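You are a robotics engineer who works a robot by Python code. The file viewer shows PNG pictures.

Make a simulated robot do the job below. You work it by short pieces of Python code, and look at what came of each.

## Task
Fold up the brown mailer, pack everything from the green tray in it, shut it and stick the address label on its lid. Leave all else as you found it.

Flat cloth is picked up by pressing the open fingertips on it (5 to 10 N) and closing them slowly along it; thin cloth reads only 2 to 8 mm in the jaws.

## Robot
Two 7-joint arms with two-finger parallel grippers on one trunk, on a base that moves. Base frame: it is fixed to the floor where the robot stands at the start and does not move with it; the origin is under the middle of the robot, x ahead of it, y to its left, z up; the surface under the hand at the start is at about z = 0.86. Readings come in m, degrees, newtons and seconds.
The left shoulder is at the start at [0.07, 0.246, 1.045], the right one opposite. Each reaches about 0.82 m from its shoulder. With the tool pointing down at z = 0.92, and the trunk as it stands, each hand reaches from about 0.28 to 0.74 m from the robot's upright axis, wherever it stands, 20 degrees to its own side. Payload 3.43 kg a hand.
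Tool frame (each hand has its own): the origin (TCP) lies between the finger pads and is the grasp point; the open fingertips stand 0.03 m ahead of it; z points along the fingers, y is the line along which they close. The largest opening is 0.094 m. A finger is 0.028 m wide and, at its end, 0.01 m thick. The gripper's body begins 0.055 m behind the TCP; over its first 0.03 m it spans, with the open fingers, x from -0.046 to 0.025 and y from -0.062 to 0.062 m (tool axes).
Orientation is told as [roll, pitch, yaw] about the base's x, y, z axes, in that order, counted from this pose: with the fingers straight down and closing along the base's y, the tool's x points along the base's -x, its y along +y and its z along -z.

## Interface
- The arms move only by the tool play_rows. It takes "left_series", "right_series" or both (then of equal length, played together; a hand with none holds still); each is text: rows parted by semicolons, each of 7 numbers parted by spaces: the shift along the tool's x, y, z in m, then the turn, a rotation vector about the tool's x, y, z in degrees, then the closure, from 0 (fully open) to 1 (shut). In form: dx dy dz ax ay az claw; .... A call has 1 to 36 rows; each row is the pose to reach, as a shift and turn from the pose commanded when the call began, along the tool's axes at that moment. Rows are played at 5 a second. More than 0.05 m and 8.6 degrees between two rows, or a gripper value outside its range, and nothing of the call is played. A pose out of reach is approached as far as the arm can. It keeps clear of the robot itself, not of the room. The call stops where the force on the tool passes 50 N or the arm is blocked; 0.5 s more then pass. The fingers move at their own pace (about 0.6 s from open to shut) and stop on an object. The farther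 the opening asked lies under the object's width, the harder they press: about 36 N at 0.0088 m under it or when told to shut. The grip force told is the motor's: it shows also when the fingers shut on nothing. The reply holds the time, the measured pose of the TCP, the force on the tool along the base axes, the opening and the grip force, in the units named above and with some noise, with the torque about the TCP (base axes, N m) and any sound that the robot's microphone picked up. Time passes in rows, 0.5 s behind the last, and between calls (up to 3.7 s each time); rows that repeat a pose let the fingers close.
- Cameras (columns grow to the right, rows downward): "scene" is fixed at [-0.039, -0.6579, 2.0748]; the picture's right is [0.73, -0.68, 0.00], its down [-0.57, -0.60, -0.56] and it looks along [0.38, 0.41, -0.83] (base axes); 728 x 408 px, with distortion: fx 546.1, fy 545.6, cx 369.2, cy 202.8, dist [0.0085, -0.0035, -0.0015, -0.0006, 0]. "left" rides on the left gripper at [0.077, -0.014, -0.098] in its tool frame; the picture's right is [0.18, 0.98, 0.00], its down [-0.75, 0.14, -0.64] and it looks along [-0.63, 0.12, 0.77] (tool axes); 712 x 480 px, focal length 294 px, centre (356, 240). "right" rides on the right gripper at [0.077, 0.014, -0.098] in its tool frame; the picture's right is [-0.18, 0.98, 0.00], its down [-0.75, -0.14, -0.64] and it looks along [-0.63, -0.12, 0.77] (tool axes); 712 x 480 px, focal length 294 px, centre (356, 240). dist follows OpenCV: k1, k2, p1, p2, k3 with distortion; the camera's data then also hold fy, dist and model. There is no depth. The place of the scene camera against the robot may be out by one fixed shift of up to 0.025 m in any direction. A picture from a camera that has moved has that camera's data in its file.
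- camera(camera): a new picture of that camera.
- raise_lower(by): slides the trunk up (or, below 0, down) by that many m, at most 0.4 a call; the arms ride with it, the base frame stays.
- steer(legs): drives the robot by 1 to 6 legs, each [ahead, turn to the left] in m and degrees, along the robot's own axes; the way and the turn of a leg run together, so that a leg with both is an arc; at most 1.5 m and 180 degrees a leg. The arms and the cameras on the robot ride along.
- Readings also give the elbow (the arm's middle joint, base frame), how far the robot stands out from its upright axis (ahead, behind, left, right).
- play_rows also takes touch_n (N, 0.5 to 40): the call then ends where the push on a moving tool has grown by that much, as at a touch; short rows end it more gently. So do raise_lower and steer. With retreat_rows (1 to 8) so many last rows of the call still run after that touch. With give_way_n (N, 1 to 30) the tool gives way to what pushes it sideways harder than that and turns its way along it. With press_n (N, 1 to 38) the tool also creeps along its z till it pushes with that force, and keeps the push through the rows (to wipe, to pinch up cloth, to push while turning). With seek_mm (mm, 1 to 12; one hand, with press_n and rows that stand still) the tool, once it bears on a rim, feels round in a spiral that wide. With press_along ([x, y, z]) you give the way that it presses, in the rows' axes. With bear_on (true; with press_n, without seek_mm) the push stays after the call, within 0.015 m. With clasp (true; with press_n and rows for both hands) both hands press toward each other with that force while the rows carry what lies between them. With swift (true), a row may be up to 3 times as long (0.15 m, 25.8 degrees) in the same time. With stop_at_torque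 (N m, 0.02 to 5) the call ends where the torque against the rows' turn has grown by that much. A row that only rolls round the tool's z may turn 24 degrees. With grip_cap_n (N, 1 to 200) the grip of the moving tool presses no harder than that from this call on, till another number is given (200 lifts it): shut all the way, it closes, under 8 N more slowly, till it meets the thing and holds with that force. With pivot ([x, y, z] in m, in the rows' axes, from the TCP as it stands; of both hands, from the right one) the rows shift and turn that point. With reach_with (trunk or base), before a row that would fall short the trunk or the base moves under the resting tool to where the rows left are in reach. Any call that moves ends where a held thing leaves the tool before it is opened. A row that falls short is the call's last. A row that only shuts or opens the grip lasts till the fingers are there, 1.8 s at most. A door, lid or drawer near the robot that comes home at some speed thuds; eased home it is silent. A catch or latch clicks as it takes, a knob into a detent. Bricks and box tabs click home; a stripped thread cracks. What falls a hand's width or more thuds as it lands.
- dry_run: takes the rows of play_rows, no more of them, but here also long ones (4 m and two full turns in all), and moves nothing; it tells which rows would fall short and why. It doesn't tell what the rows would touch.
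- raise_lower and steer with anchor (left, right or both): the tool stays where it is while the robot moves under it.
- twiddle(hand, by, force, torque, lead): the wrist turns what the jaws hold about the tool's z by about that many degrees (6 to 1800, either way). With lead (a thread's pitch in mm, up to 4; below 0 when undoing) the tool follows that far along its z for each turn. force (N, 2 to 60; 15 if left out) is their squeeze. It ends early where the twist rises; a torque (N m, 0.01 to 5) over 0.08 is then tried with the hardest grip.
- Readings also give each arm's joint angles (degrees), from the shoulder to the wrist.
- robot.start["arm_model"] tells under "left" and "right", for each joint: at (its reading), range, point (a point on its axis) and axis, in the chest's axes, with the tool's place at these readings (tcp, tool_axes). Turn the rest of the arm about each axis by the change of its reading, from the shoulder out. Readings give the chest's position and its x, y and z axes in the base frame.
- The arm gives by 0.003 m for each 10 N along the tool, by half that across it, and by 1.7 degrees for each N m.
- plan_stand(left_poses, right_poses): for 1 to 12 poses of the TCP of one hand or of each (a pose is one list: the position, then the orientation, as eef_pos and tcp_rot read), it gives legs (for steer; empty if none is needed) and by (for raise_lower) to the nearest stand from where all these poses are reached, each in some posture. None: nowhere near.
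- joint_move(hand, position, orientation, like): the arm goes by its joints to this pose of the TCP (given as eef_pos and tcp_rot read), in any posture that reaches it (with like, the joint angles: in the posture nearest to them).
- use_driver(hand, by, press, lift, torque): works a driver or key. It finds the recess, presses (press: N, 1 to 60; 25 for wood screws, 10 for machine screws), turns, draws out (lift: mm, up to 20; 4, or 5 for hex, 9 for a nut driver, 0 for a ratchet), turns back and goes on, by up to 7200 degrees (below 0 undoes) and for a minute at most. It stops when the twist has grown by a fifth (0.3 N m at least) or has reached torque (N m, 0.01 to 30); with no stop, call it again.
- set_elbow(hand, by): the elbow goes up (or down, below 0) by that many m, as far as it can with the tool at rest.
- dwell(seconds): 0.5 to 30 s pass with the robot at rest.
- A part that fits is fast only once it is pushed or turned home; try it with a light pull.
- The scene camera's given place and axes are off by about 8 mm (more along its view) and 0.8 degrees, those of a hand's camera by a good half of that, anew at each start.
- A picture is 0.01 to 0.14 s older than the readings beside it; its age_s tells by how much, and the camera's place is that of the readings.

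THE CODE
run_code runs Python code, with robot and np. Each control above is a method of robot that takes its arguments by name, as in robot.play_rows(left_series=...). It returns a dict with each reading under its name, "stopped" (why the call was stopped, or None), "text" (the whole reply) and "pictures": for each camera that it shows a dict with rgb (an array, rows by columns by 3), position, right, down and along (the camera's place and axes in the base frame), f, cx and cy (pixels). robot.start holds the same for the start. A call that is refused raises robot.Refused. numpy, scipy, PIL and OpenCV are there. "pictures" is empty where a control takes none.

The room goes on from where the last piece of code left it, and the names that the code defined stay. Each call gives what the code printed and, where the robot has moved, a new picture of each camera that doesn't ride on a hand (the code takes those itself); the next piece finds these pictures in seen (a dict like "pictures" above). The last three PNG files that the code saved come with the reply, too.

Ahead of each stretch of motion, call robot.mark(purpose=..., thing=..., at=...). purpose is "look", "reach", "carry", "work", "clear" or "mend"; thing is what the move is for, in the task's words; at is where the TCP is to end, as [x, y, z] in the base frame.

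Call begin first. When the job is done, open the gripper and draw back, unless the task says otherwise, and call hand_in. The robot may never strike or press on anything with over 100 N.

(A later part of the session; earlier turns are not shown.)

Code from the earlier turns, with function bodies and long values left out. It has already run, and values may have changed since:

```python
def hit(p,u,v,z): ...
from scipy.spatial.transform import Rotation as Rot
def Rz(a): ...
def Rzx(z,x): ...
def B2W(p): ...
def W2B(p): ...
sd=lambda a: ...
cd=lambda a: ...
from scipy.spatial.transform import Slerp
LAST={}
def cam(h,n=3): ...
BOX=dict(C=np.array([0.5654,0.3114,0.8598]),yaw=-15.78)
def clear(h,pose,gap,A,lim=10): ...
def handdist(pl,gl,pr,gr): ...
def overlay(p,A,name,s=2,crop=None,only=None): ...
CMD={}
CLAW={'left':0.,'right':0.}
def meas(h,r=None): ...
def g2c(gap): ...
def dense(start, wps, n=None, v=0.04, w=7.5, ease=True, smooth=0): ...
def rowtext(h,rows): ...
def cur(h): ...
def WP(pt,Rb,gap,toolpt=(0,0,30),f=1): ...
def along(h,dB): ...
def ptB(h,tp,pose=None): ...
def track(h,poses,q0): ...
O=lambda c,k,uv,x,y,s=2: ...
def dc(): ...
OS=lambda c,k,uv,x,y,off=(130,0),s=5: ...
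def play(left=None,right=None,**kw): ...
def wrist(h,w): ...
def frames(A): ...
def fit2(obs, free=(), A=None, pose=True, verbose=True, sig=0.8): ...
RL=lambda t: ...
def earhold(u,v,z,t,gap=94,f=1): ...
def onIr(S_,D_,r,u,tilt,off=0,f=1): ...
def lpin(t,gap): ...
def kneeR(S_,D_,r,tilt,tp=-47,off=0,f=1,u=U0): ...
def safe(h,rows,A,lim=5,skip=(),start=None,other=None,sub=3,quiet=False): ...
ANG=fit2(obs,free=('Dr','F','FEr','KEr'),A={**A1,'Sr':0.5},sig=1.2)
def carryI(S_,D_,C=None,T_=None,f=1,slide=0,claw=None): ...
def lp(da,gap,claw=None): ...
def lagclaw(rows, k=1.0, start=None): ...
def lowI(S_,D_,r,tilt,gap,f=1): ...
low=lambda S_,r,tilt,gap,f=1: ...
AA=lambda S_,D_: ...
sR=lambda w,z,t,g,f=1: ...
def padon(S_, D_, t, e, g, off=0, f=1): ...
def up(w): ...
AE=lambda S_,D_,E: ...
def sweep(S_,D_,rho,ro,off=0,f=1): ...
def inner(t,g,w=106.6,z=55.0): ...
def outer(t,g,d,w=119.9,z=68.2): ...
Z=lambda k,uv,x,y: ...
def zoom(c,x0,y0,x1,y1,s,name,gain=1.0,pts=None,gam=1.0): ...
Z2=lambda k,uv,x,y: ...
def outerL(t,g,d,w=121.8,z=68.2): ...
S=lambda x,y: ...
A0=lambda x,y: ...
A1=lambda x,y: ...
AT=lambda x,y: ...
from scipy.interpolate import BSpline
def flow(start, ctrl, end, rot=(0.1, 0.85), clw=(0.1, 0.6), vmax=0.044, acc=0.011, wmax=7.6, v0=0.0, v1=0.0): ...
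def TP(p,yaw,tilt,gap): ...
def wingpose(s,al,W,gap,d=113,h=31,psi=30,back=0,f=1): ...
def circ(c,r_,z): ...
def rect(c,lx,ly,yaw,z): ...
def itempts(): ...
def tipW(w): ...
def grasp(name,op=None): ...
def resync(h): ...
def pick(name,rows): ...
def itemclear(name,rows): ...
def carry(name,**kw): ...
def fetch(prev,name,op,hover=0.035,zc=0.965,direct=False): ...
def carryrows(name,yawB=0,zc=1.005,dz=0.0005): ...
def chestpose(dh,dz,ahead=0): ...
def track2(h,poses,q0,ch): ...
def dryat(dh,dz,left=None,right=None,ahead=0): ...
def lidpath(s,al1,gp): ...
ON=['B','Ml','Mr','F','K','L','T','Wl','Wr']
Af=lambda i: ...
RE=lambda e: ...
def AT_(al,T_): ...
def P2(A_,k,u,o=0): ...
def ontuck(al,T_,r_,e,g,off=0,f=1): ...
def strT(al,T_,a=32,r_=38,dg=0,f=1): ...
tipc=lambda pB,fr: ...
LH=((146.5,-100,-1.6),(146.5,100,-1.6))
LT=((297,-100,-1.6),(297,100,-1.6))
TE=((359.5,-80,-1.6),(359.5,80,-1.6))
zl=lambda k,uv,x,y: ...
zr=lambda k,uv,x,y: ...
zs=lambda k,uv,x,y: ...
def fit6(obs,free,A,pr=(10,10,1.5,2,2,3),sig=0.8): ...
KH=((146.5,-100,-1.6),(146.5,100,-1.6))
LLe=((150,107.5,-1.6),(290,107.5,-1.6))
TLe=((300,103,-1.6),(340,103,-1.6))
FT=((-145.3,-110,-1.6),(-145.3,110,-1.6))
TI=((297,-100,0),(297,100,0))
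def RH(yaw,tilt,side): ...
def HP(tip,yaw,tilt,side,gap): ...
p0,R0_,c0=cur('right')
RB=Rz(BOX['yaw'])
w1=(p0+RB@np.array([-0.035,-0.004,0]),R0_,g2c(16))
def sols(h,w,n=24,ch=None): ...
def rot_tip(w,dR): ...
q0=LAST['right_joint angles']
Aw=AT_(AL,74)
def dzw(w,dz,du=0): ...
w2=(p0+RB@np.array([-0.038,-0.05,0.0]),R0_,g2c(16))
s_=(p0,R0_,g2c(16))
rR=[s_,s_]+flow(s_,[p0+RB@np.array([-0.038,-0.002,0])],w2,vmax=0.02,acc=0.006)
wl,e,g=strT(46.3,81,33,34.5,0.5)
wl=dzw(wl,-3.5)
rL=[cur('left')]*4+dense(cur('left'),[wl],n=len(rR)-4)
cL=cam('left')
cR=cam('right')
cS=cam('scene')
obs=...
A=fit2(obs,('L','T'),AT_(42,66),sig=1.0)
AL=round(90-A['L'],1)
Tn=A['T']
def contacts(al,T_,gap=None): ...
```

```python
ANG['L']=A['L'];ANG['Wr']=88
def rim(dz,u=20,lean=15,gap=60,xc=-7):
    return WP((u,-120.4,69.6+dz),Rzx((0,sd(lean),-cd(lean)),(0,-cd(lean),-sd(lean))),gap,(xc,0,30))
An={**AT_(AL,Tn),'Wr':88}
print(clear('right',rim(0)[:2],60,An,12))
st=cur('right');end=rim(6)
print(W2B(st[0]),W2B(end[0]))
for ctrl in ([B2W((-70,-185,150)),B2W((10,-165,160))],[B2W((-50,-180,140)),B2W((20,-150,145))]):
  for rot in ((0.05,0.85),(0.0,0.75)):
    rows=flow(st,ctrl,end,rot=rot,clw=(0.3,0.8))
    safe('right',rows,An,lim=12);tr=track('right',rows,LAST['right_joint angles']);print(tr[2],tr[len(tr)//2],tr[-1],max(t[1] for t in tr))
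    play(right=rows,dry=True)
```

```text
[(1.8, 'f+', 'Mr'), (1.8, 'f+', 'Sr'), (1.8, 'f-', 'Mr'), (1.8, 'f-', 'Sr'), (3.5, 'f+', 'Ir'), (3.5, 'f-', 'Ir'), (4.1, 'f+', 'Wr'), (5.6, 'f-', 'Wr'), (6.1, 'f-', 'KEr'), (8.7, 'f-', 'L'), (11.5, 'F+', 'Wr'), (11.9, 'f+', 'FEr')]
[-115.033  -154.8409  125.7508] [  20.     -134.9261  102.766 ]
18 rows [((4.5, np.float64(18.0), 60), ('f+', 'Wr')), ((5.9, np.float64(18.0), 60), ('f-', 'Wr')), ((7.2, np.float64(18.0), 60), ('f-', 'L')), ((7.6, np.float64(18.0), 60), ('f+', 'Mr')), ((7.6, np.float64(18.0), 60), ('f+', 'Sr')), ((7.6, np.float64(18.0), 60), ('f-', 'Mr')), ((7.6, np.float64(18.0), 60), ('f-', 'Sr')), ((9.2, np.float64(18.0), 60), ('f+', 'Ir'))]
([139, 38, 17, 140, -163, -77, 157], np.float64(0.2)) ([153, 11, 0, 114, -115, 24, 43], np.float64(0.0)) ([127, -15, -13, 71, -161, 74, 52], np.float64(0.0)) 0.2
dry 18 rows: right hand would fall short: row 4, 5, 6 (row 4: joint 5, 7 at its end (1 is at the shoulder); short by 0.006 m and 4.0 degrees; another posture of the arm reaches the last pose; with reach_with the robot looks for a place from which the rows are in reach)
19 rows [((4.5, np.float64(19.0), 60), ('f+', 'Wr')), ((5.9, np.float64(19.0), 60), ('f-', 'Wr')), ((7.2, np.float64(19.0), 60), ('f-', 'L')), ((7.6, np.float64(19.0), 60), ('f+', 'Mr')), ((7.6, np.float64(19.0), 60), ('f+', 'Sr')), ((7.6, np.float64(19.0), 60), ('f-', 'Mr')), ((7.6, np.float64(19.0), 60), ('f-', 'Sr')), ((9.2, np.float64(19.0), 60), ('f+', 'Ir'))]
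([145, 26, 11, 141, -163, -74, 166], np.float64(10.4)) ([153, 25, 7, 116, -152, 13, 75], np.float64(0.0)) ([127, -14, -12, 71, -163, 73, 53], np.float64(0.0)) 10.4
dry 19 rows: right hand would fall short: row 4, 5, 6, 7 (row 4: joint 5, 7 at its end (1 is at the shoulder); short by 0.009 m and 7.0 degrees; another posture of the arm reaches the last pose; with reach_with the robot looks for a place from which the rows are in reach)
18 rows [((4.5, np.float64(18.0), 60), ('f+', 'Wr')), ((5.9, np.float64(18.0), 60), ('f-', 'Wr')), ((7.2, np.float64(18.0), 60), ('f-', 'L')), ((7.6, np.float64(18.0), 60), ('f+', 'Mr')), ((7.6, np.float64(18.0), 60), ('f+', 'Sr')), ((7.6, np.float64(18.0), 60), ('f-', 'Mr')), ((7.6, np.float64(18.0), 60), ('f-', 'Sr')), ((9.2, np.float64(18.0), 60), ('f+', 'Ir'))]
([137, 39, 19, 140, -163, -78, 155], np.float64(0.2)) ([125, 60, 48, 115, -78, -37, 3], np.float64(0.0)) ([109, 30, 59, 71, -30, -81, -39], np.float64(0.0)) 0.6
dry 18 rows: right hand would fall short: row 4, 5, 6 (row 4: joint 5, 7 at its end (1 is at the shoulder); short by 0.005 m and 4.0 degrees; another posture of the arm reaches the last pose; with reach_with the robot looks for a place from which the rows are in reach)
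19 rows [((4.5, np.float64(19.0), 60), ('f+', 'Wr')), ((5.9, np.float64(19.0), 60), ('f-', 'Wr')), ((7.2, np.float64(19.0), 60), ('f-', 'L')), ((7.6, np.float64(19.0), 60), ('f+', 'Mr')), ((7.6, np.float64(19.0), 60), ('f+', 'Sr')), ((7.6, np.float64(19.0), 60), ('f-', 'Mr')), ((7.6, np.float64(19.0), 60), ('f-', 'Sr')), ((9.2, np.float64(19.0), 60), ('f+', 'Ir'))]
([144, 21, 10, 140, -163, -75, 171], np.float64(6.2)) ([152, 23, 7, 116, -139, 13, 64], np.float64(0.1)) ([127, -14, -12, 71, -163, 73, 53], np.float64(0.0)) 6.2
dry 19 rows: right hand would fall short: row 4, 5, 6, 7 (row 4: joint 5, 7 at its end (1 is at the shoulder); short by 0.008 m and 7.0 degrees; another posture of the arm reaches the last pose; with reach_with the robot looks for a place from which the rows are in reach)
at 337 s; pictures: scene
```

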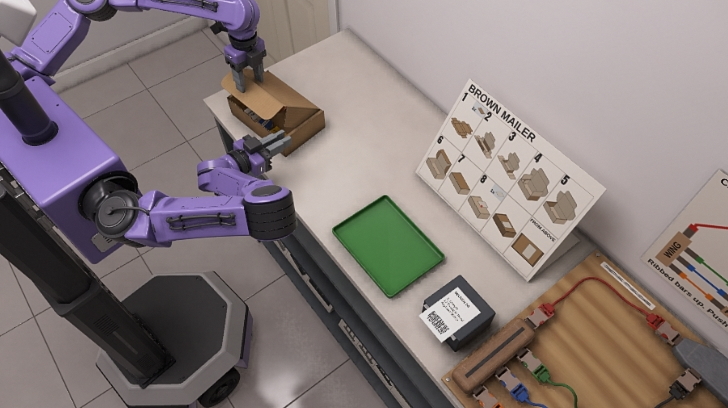

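```python
from scipy.spatial.transform import RotationSpline
def curve(start,ctrl,end,keys=(),clw=(0.2,0.8),v=0.04,w=7.3,tip=True,m=60):
    # fingertip on a B-spline, orientation through keys [(share,R)]
    o=0.03 if tip else 0
    P_=np.array([start[0]+o*start[1][:,2]]+list(ctrl)+[end[0]+o*end[1][:,2]]);k=min(3,len(P_)-1)
    kn=np.r_[[0]*k,np.linspace(0,1,len(P_)-k+1),[1]*k];X=BSpline(kn,P_,k)(np.linspace(0,1,600))
    s=np.r_[0,np.cumsum(np.linalg.norm(np.diff(X,axis=0),axis=1))];s/=s[-1];sg=np.linspace(0,1,m+1)[1:]
    K=[(0,start[1])]+list(keys)+[(1,end[1])];sl=Slerp([a for a,b in K],Rot.from_matrix([b for a,b in K]))
    out=[]
    for x in sg:
        xs=np.clip(x+np.linspace(-1,1,5)*min(0.08,x,1-x),0,1);R=sl(xs).mean().as_matrix()
        out.append((np.array([np.interp(x,s,X[:,i]) for i in range(3)])-o*R[:,2],R,start[2]+(end[2]-start[2])*float(np.clip((x-clw[0])/(clw[1]-clw[0]),0,1))))
    return dense(start,out,v=v,w=w)
def RY(yaw,tilt,roll=0):
    # base frame; roll 0: camera underneath / toward the robot
    z=np.array([cd(yaw)*cd(tilt),sd(yaw)*cd(tilt),-sd(tilt)]);x=-np.array([cd(yaw)*sd(tilt),sd(yaw)*sd(tilt),cd(tilt)]);return np.c_[x,np.cross(z,x),z]@Rz(roll)
print(np.degrees(Rot.from_matrix(RY(0,9).T@st[1]).as_rotvec()).round(1))
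for keys in ([(0.35,RY(0,40)),(0.6,RY(15,65,-10))],[(0.3,RY(0,30)),(0.6,RY(10,65,0))],[(0.35,RY(0,35,-10)),(0.65,RY(25,60,-20))],[(0.4,RY(0,35,0)),(0.7,RY(25,65,-10))]):
    rows=curve(st,[B2W((-30,-165,125)),B2W((20,-150,115))],end,keys,clw=(0.4,0.85))
    safe('right',rows,An,lim=12);tr=track('right',rows,LAST['right_joint angles']);print([t[0] for t in tr[2::4]],max(t[1] for t in tr))
    play(right=rows,dry=True)
```

```text
[-0.4  0.   1.8]
21 rows [((-0.4, np.float64(15.7), 58), ('f+', 'Wr')), ((2.3, np.float64(15.0), 60), ('F+', 'Wr')), ((5.9, np.float64(21.0), 60), ('f-', 'Wr')), ((6.8, np.float64(12.3), 51), ('F+', 'L')), ((7.2, np.float64(21.0), 60), ('f-', 'L')), ((7.6, np.float64(21.0), 60), ('f+', 'Mr')), ((7.6, np.float64(21.0), 60), ('f+', 'Sr')), ((7.6, np.float64(21.0), 60), ('f-', 'Mr'))]
[[119, 54, 44, 140, -142, -86, 139], [130, 49, 46, 123, -103, -61, 94], [124, 44, 52, 104, -68, -60, 42], [114, 42, 61, 90, -52, -68, 3], [105, 35, 68, 75, -39, -82, -27]] 0.2
dry 21 rows: every row is in reach
21 rows [((-2.3, np.float64(14.7), 60), ('f+', 'Wr')), ((0.2, np.float64(13.3), 58), ('F+', 'Wr')), ((2.7, np.float64(11.3), 51), ('F+', 'L')), ((5.9, np.float64(21.0), 60), ('f-', 'Wr')), ((7.2, np.float64(11.3), 51), ('f+', 'L')), ((7.2, np.float64(21.0), 60), ('f-', 'L')), ((7.6, np.float64(21.0), 60), ('f+', 'Mr')), ((7.6, np.float64(21.0), 60), ('f+', 'Sr'))]
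[[120, 53, 44, 138, -142, -85, 137], [130, 46, 46, 119, -97, -59, 92], [122, 43, 54, 100, -64, -62, 42], [112, 41, 62, 88, -51, -69, 4], [104, 35, 69, 75, -40, -83, -27]] 0.1
dry 21 rows: every row is in reach
19 rows [((1.3, np.float64(13.3), 60), ('f+', 'Wr')), ((5.9, np.float64(13.3), 60), ('F+', 'Wr')), ((5.9, np.float64(19.0), 60), ('f-', 'Wr')), ((7.2, np.float64(19.0), 60), ('f-', 'L')), ((7.6, np.float64(19.0), 60), ('f+', 'Mr')), ((7.6, np.float64(19.0), 60), ('f+', 'Sr')), ((7.6, np.float64(19.0), 60), ('f-', 'Mr')), ((7.6, np.float64(19.0), 60), ('f-', 'Sr'))]
[[121, 53, 41, 139, -144, -86, 135], [134, 48, 39, 125, -114, -54, 86], [130, 43, 42, 106, -69, -47, 22], [116, 39, 55, 87, -44, -65, -18], [108, 31, 61, 71, -32, -82, -38]] 0.1
dry 19 rows: every row is in reach
20 rows [((-1.7, np.float64(13.7), 60), ('f+', 'Wr')), ((0.4, np.float64(13.0), 59), ('F+', 'Wr')), ((5.9, np.float64(11.7), 55), ('F+', 'L')), ((5.9, np.float64(20.0), 60), ('f-', 'Wr')), ((7.2, np.float64(20.0), 60), ('f-', 'L')), ((7.6, np.float64(20.0), 60), ('f+', 'Mr')), ((7.6, np.float64(20.0), 60), ('f+', 'Sr')), ((7.6, np.float64(20.0), 60), ('f-', 'Mr'))]
[[120, 53, 44, 138, -142, -85, 138], [130, 49, 44, 121, -107, -54, 89], [125, 43, 49, 102, -66, -55, 31], [113, 40, 59, 87, -47, -68, -7], [105, 32, 66, 72, -36, -83, -34]] 0.2
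dry 20 rows: every row is in reach
at 337 s; pictures: scene
```

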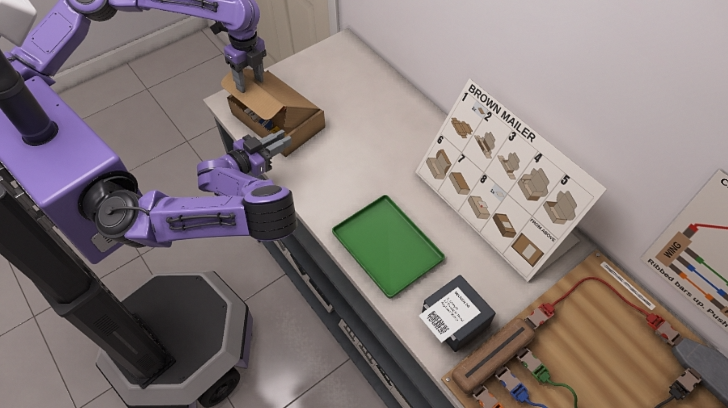

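```python
end=rim(7,xc=-8)
keys=[(0.3,RY(0,35,-10)),(0.55,RY(25,60,-20)),(0.88,end[1])]
rows=curve(st,[B2W((-30,-172,128)),B2W((22,-172,115)),B2W((20,-134,100))],end,keys,clw=(0.55,0.92))
safe('right',rows,An,lim=14);tr=track('right',rows,LAST['right_joint angles']);print([t[0] for t in tr[2::4]],max(t[1] for t in tr))
print(safe('right',rows[:-3],An,lim=14,quiet=True)[:4])
play(right=rows,dry=True)
```

```text
19 rows [((5.3, np.float64(19.0), 60), ('f+', 'Wr')), ((6.9, np.float64(19.0), 60), ('f-', 'Wr')), ((7.9, np.float64(19.0), 60), ('f-', 'L')), ((8.5, np.float64(19.0), 60), ('f+', 'Mr')), ((8.5, np.float64(19.0), 60), ('f+', 'Sr')), ((8.5, np.float64(19.0), 60), ('f-', 'Mr')), ((8.5, np.float64(19.0), 60), ('f-', 'Sr')), ((10.2, np.float64(19.0), 60), ('f+', 'Ir'))]
[[122, 54, 40, 140, -145, -85, 135], [137, 50, 37, 126, -112, -52, 82], [132, 46, 41, 106, -66, -48, 17], [118, 39, 54, 85, -40, -67, -21], [108, 30, 59, 71, -31, -81, -38]] 0.1
[]
dry 19 rows: every row is in reach
at 337 s; pictures: scene
```

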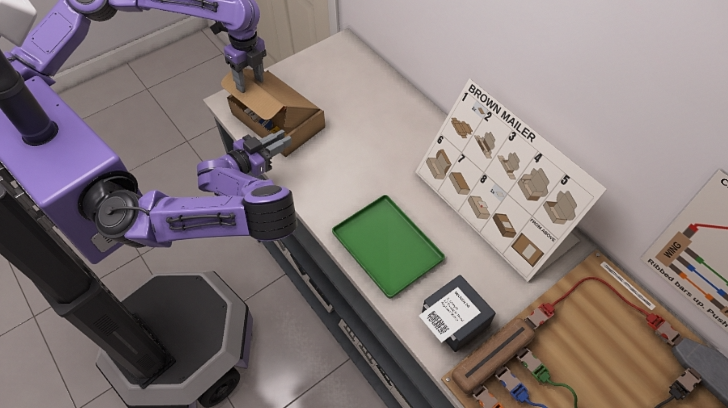

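```python
robot.mark(purpose='reach',thing='side wall of the brown mailer, to hold the box',at=rim(0)[0].round(4).tolist())
r=play(right=rows)
cL=cam('left');cR=cam('right');cS=cam('scene')
overlay(cR,An,'r.png',2,only=ON+['Sr']);overlay(cS,An,'s.png',5,(130,0,370,180),only=ON)
```

```text
t 341.0 stopped: None
  >> stops so far: 1, the hardest at 82 N
  left tipB [-46.9  27.9 155.9] [ -4.7   0.1 -87. ] F_B [-2.2  0.7  3.5] T [0.02, 0.14, 0.03] gap 0.0519 0.8 q [118, 5, 61, 66, -18, -100, -8]
  right tipB [  19.4 -129.7   74.6] [  0.1 -14.9  93.1] F_B [-0.3 -0.1 -0.4] T [0.01, -0.03, 0.01] gap 0.0598 0.0 q [108, 30, 59, 71, -31, -81, -39]
  err right [-1.2 -0.4 -0.9] [-0.06  0.11 -0.06]
at 341 s; pictures: scene, r.png, s.png
```

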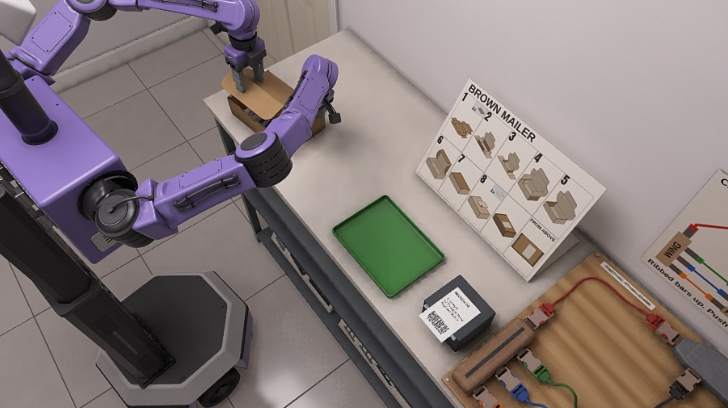

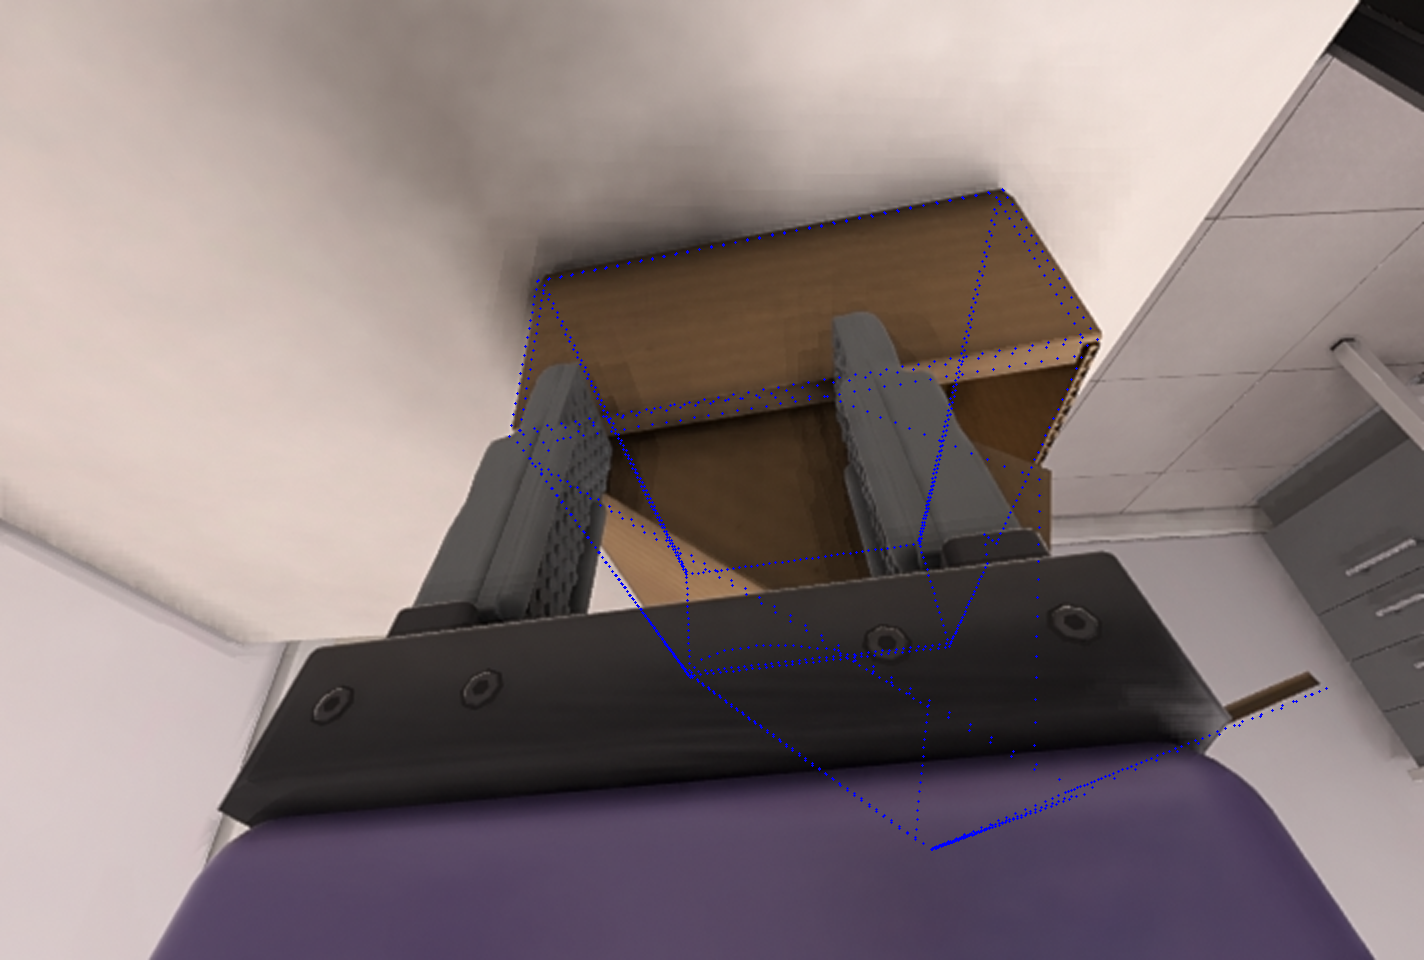

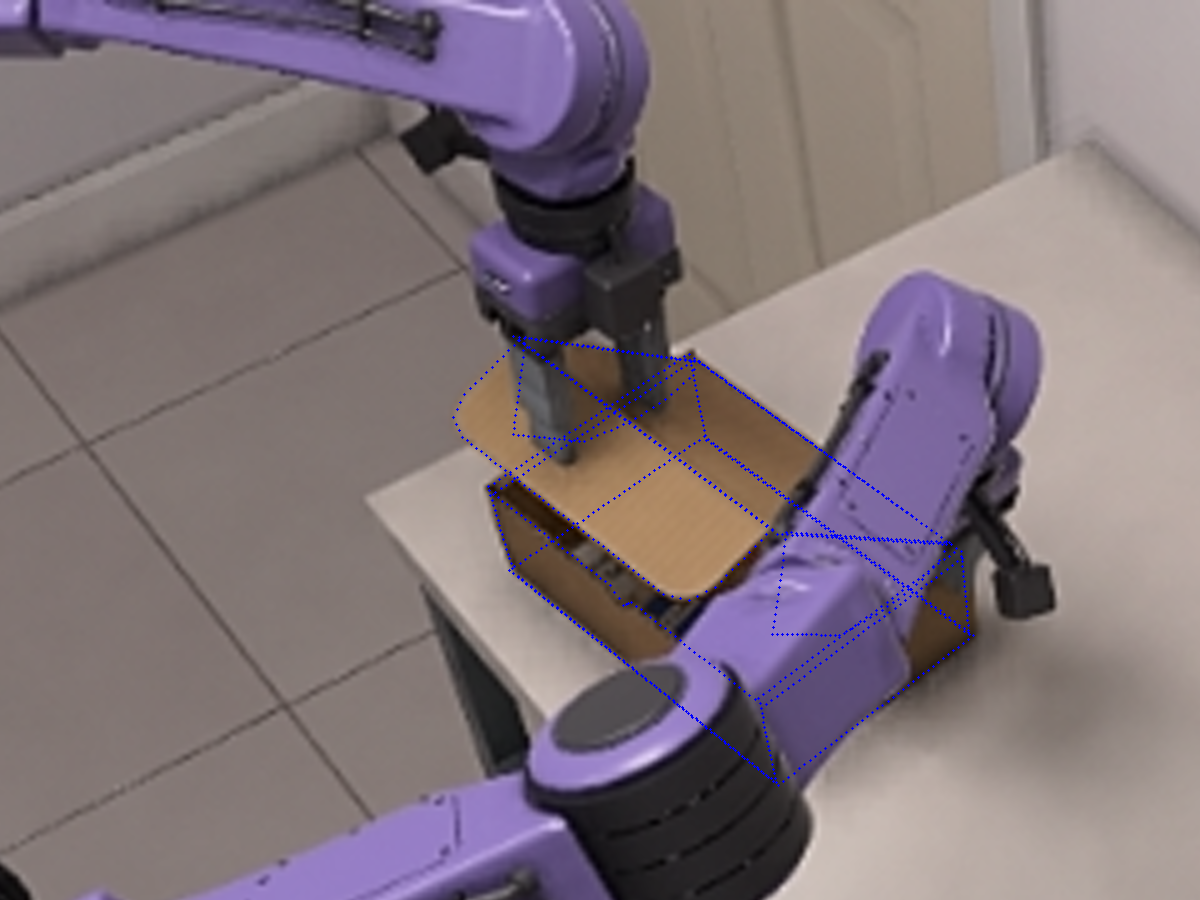

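```python
w=rim(2.0,xc=-6.5);robot.mark(purpose='work',thing='brown mailer, hold it down',at=rim(0)[0].round(4).tolist())
rows=dense(cur('right'),[w],n=2)+[w]*6
r=play(right=rows,press_n=16,press_along=along('right',(0,0,-1)),bear_on=True)
CMD['right']=(CMD['right'][0]+np.array([0,0,-0.00036*16]),CMD['right'][1])
cR=cam('right');overlay(cR,An,'r.png',2,only=ON+['Sr'])
def hover(al,T_,r_=34.7,g=52,lift=2.0,off=0.0,f=1):
    # front fingertip at r_ on the tuck, rear fingertip 'lift' above the lid, gap g
    A_=AT_(al,T_);p=P2(A_,'T',297+r_,off)
    from scipy.optimize import brentq
    a=brentq(lambda a:np.linalg.norm(P2(A_,'L',297-a,lift)-p)-g,5,120);d=P2(A_,'L',297-a,lift)-p;e=np.degrees(np.arctan2(d[0],d[2]))
    return WP(p+d/2,RE(e),g,f=f),round(e,1),round(a,1)
for al,T_ in ((39.8,55.2),(39,70),(38,85),(36,100),(31,112),(24,112),(19,110)):
    w,e,a=hover(al,T_);print(al,T_,e,a,W2B(w[0]+0.03*w[1][:,2]).round(1),clear('left',w[:2],52,AT_(al,T_),4)[:4],handdist(w[:2],52,cur('right')[:2],60))
print(ptB('left',(0,0,30)))
```

```text
t 343.0 stopped: None
  >> left_mean force: [-1.99, -0.45, 2.71]
  >> right_mean force: [1.74, -2.04, 17.03]
  >> right_still pressing with: 16
  >> stops so far: 1, the hardest at 82 N
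  left tipB [-48.   28.1 155.5] [ -4.6   0.1 -86.9] F_B [-2.3 -0.8  2.2] T [0.01, 0.11, -0.03] gap 0.052 1.1 q [118, 5, 61, 66, -18, -100, -8]
  right tipB [  20.1 -128.    67.7] [ -0.1 -15.6  93. ] F_B [ 0.3 -1.7 15.2] T [0.19, 0.1, 0.03] gap 0.0599 0.1 q [108, 30, 59, 70, -31, -80, -40]
39.8 55.2 93.4 21.4 [-46.6  30.  155.3] [(1.2, 'f-', 'T'), (3.0, 'f+', 'L')] (108.9, 'motor', 'motor')
39 70 86.5 25.7 [-44.5  30.  148.1] [(1.3, 'f-', 'T'), (2.9, 'f+', 'L')] (108.8, 'motor', 'motor')
38 85 82.2 32.4 [-40.4  30.  140.4] [(1.4, 'f-', 'T'), (3.4, 'f+', 'L')] (107.5, 'motor', 'motor')
36 100 80.5 41.7 [-35.3  30.  130.9] [(1.5, 'f-', 'T'), (2.9, 'f+', 'L')] (104.7, 'motor', 'motor')
31 112 78.3 50.5 [-33.1  30.  117.6] [(1.5, 'f-', 'T'), (2.8, 'f+', 'L')] (101.5, 'motor', 'motor')
24 112 71.3 50.5 [-38.2  30.  103.9] [(1.5, 'f-', 'T'), (2.8, 'f+', 'L')] (102.1, 'motor', 'motor')
19 110 65.7 48.9 [-42.1  30.   94. ] [(1.5, 'f-', 'T'), (3.2, 'f+', 'L')] (104.5, 'motor', 'motor')
[-45.3003  29.1815 153.1627]
at 343 s; pictures: scene, r.png
```

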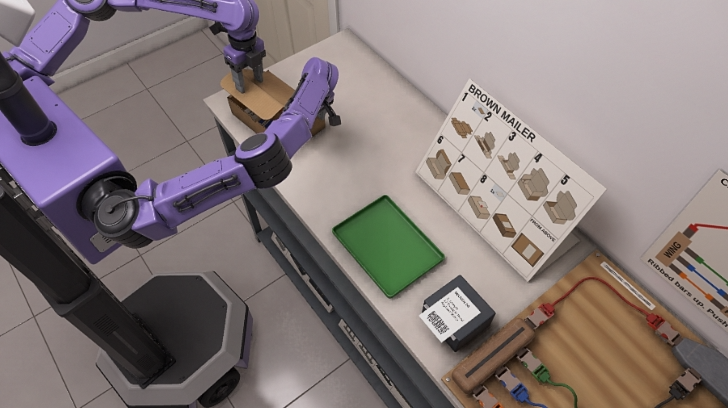

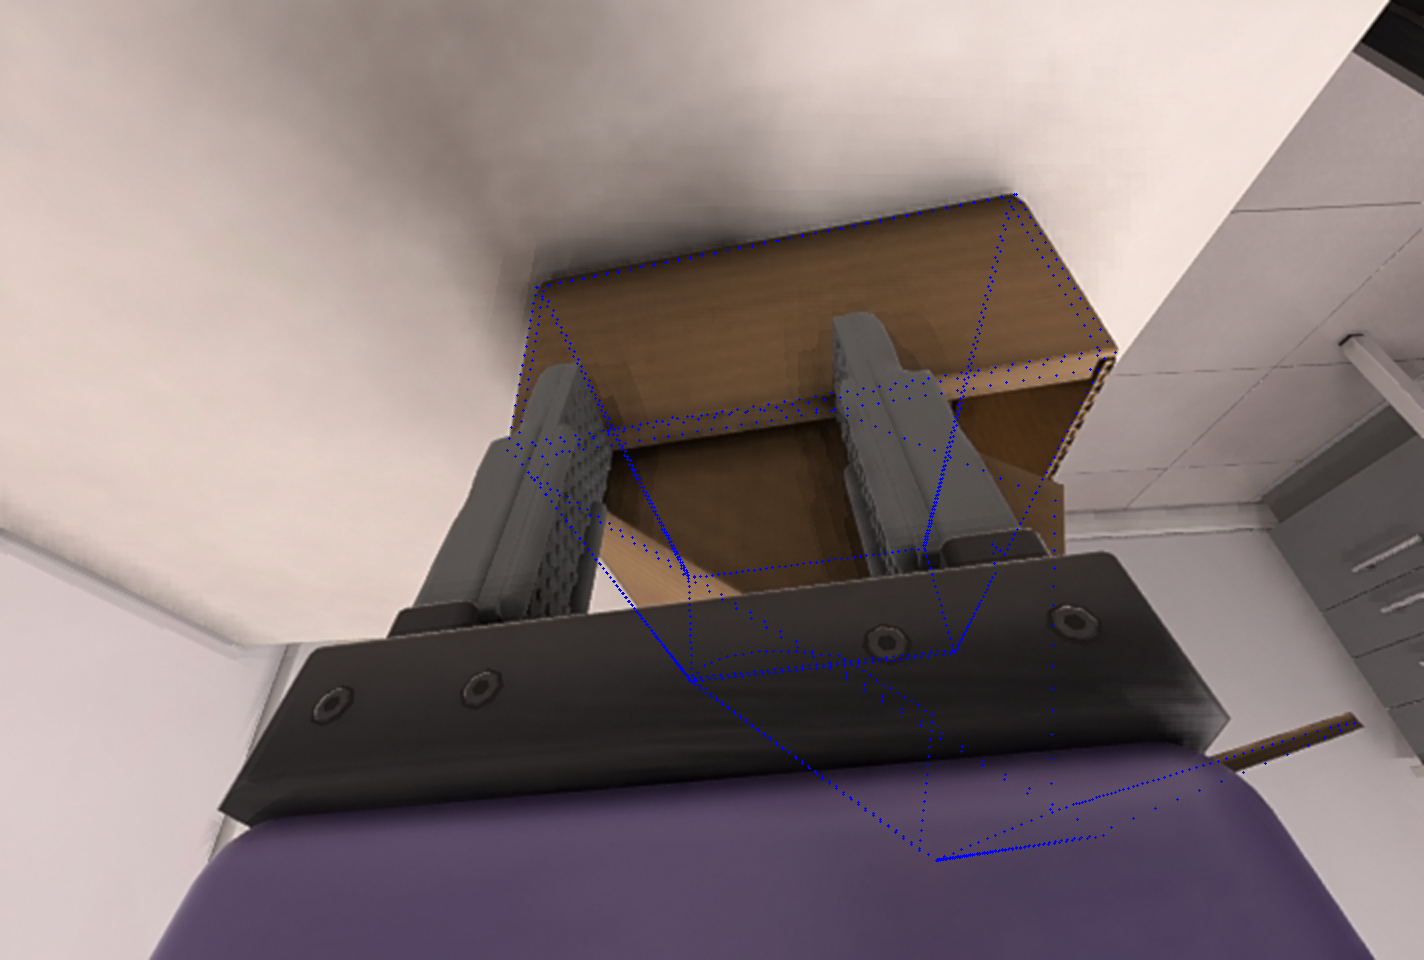

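```python
def hv(al,T_,du,dz,**k):
    w=hover(al,T_,**k)[0];w=dzw(w,dz,du);return (w[0]+Rz(BOX['yaw'])@np.array([0,-0.0008,0]),w[1],CLAW['left'])
wps=[hv(39.6,62,2.0,-2.5),hv(39,70,2.6,-3),hv(38,85,3,-2.8),hv(36,100,3.3,-2.4),hv(34,107,3.5,-2.3),hv(31,110,3.5,-2.3)]
rows=dense(cur('left'),wps,n=13)
play(left=rows,dry=True)
robot.mark(purpose='work',thing='tuck flap and lid of the brown mailer',at=rows[-1][0].round(4).tolist())
r=play(left=rows)
cL=cam('left');cR=cam('right');cS=cam('scene');A={**AT_(31,110),'Wr':88}
overlay(cL,A,'l.png',2,only=ON);overlay(cR,A,'r.png',2,only=ON+['Sr']);overlay(cS,A,'s.png',5,(130,0,370,180),only=ON)
```

```text
dry 13 rows: every row is in reach
t 346.0 stopped: None
  >> right_still pressing with: 16
  >> stops so far: 1, the hardest at 82 N
  left tipB [-33.2  27.7 119.6] [ 12.   -0.1 -86.9] F_B [-4.7 -0.4  3.7] T [-0.03, 0.27, -0.04] gap 0.0523 1.7 q [122, 8, 58, 83, -43, -77, -4]
  right tipB [  20.  -127.9   67.7] [ -0.2 -15.6  92.9] F_B [ 2.8 -1.8 15. ] T [0.23, 0.12, -0.02] gap 0.0599 0.0 q [108, 30, 59, 70, -31, -80, -40]
  err left [-2.9 -0.4  3.7] [-0.1   0.34 -0.03]
at 346 s; pictures: scene, l.png, r.png, s.png
```

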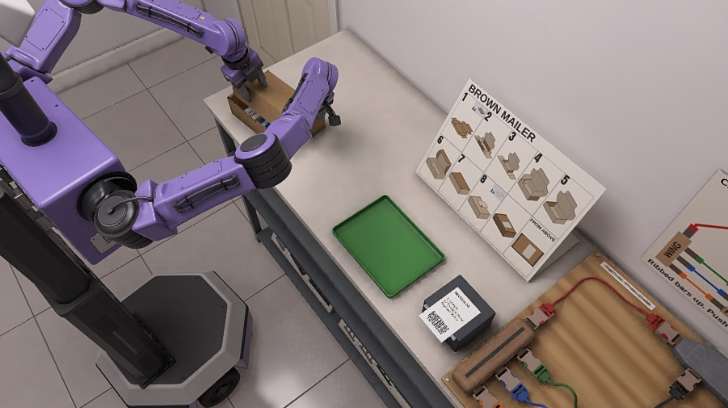

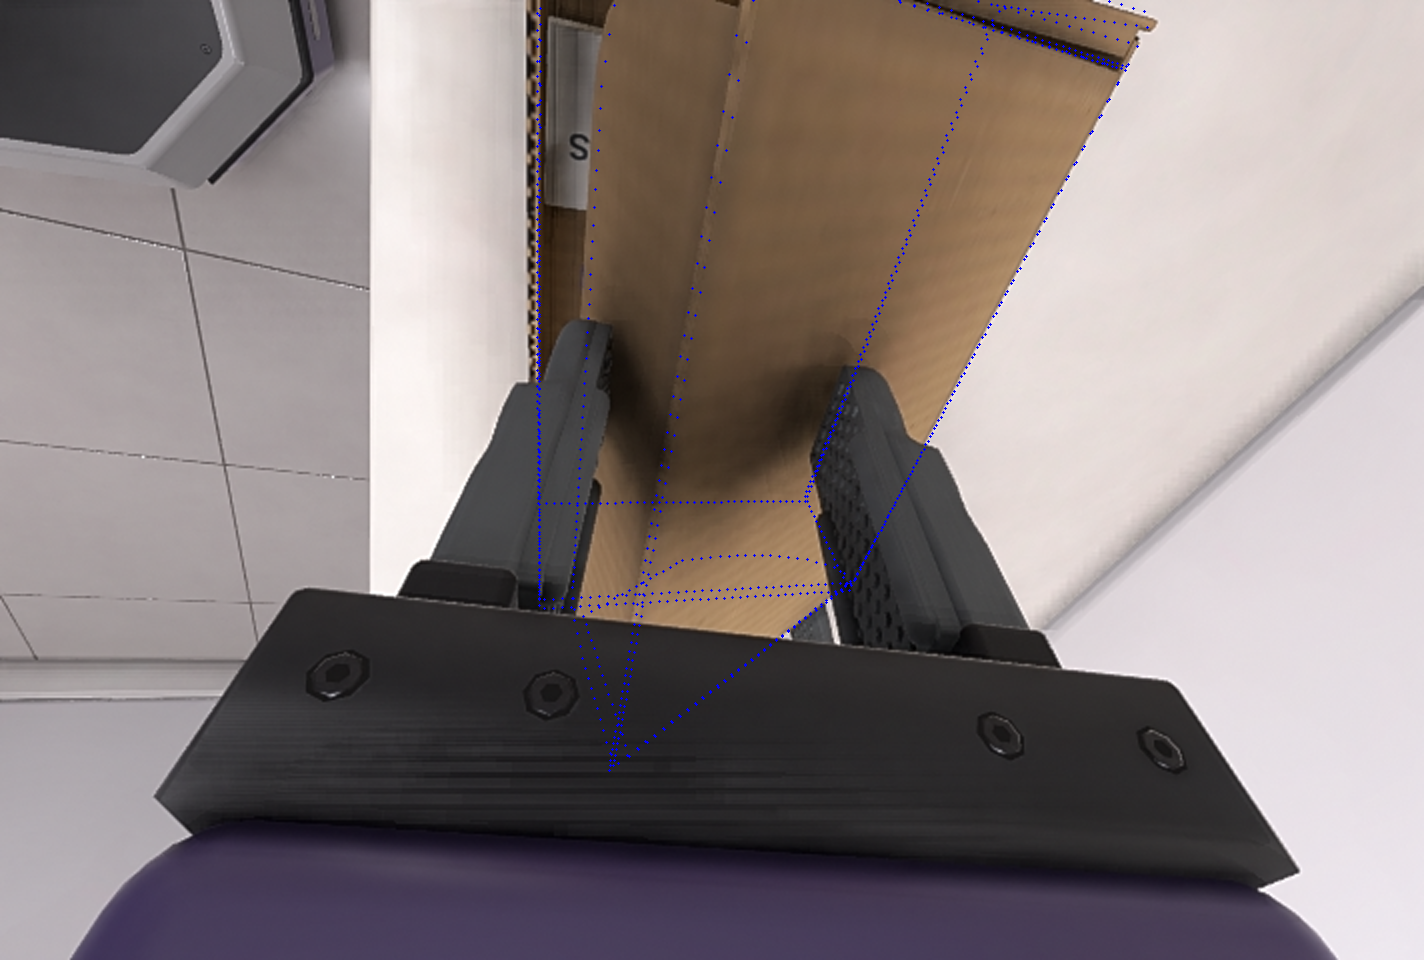

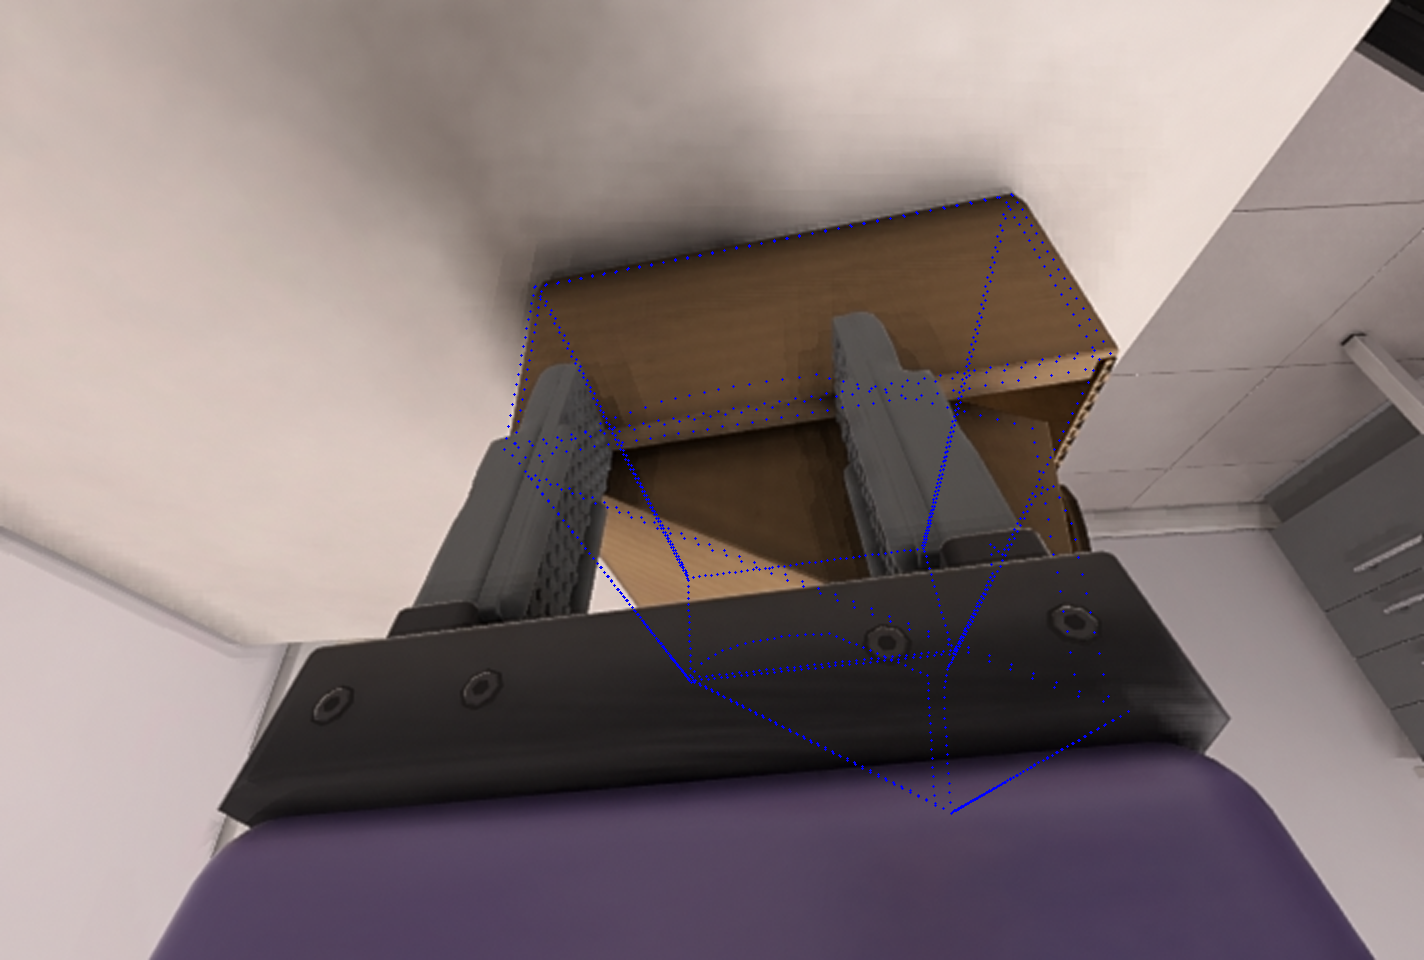

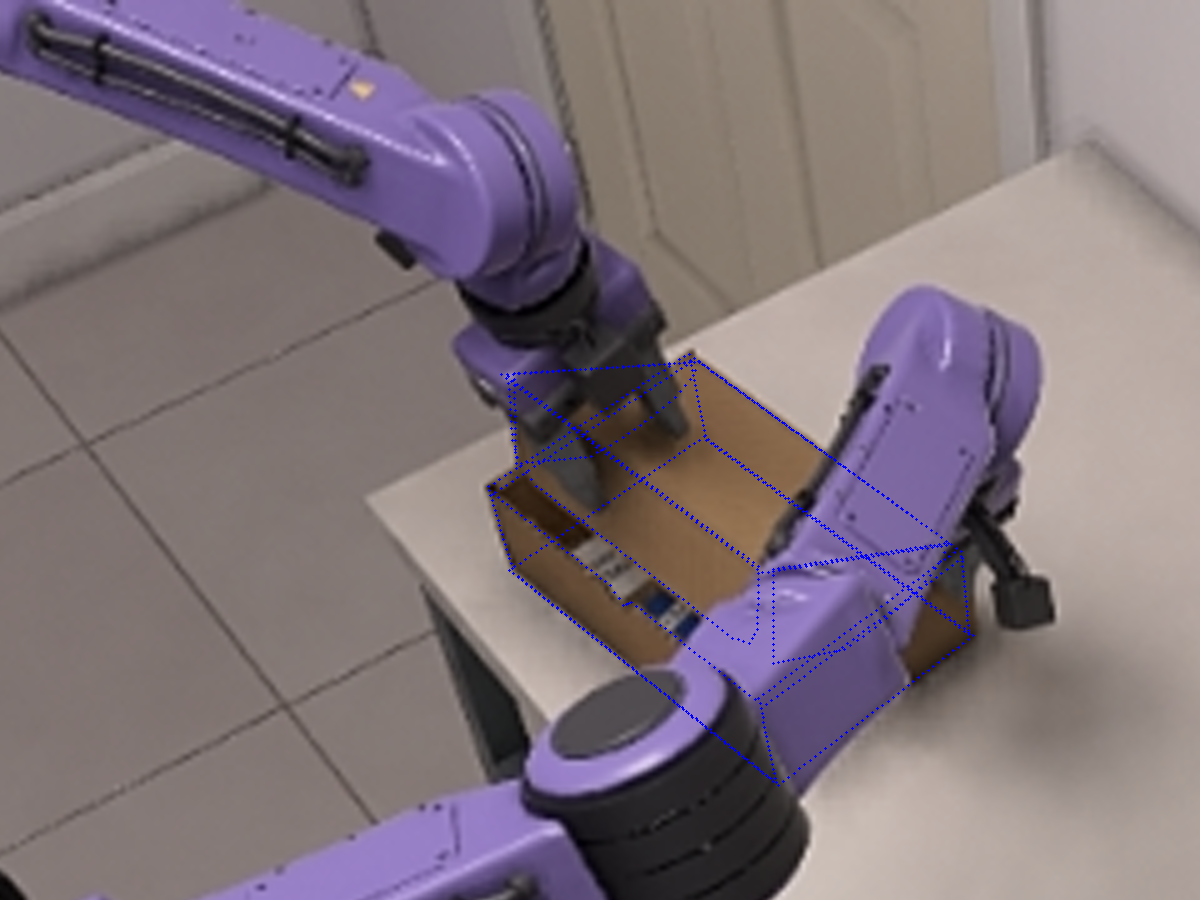

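```python
for px in ((550,18),(600,30),(546,205),(586,210)):
    print([W2B(hit(cL,px[0]/2,px[1]/2,BOX['C'][2]+z/1000)).round(1) for z in (18,25)])
def rearp(al,e,g,a=47,off=0.0,f=1):
    return WP(P2(AT_(al,90),'L',297-a,off),RE(e),g,(0,g/2,30),f)
def Tfree(al):
    # tuck leaning on the front wall's top edge or face
    for T_ in np.arange(115,70,-0.5):
        A_=AT_(al,T_);q=np.array([P2(A_,'T',297+r_) for r_ in np.linspace(0,62.5,60)]);q=q[q[:,2]<68.6]
        if len(q) and q[:,0].min()<-75.9: return T_
    return 70
print([(al,Tfree(al)) for al in (20,17,12,8,4,0,-2)])
for al,T_ in ((24,109),(20,106),(17,103)):
    w,e,a=hover(al,T_);print(al,T_,e,a,P2(AT_(al,T_),'T',359.5).round(1),clear('left',w[:2],52,AT_(al,T_),12)[:5])
for al,e,g in ((16,70,60),(15,76,68),(12,82,72),(6,85,72),(0,85,72),(-2.4,85,72)):
    w=rearp(al,e,g,a=45);print(al,e,g,clear('left',w[:2],g,AT_(al,Tfree(al)),14)[:5],handdist(w[:2],g,cur('right')[:2],60))
zoom(cS,215,90,300,150,14,'s.png',gain=1.4)
```

```text
[array([-73.2,  87.6,  18. ]), array([-73.3,  88.1,  25. ])]
[array([-59.3,  87.3,  18. ]), array([-59.8,  87.8,  25. ])]
[array([-73.9,  37.1,  18. ]), array([-74. ,  39.3,  25. ])]
[array([-60.7,  37.1,  18. ]), array([-61.2,  39.3,  25. ])]
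[(20, np.float64(100.0)), (17, np.float64(99.5)), (12, np.float64(97.5)), (8, np.float64(95.0)), (4, np.float64(92.0)), (0, np.float64(88.5)), (-2, np.float64(86.5))]
24 109 70.4 48.2 [-67.  30.  68.] [(1.5, 'f-', 'T'), (3.3, 'f+', 'L'), (11.6, 'F-', 'T')]
20 106 65.6 46.0 [-69.9  30.   58.2] [(1.5, 'f-', 'T'), (2.9, 'f+', 'L')]
17 103 62.0 43.8 [-72.4  30.   50.7] [(1.5, 'f-', 'T'), (3.1, 'f+', 'L'), (6.5, 'f-', 'F')]
16 70 60 [(1.5, 'f+', 'L'), (9.0, 'f-', 'T'), (11.3, 'f-', 'F')] (105.2, 'motor', 'motor')
15 76 68 [(1.4, 'f+', 'L')] (103.4, 'motor', 'motor')
12 82 72 [(1.3, 'f+', 'L')] (100.5, 'motor', 'motor')
6 85 72 [(1.1, 'f+', 'L')] (98.0, 'motor', 'motor')
0 85 72 [(0.9, 'f+', 'L')] (97.9, 'motor', 'motor')
-2.4 85 72 [(0.9, 'f+', 'L')] (98.1, 'motor', 'motor')
at 346 s; pictures: s.png
```

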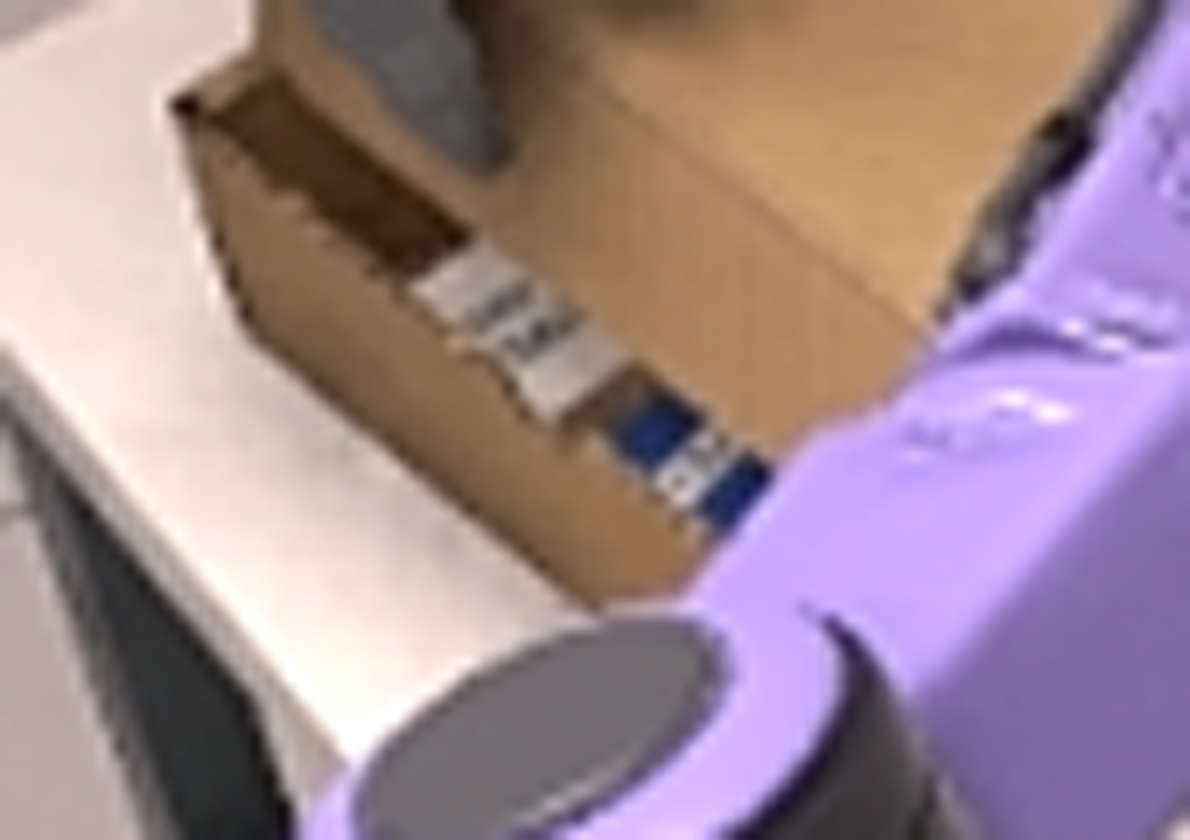

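```python
cL=cam('left',6)
pts=[B2W((u,v,z)) for v in (50,70,85) for (u,z) in ((-75.9,68.6),(-77.5,68.6),(-75.9,25),(-75.9,0))]
zoom(cL,245,0,335,130,10,'l.png',gain=1.2,pts=pts)
print(W2B(cL['position']))
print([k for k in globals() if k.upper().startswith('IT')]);print(globals().get('ITEMS'))
```

```text
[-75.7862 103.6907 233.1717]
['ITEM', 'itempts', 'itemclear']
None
at 346 s; pictures: l.png
```

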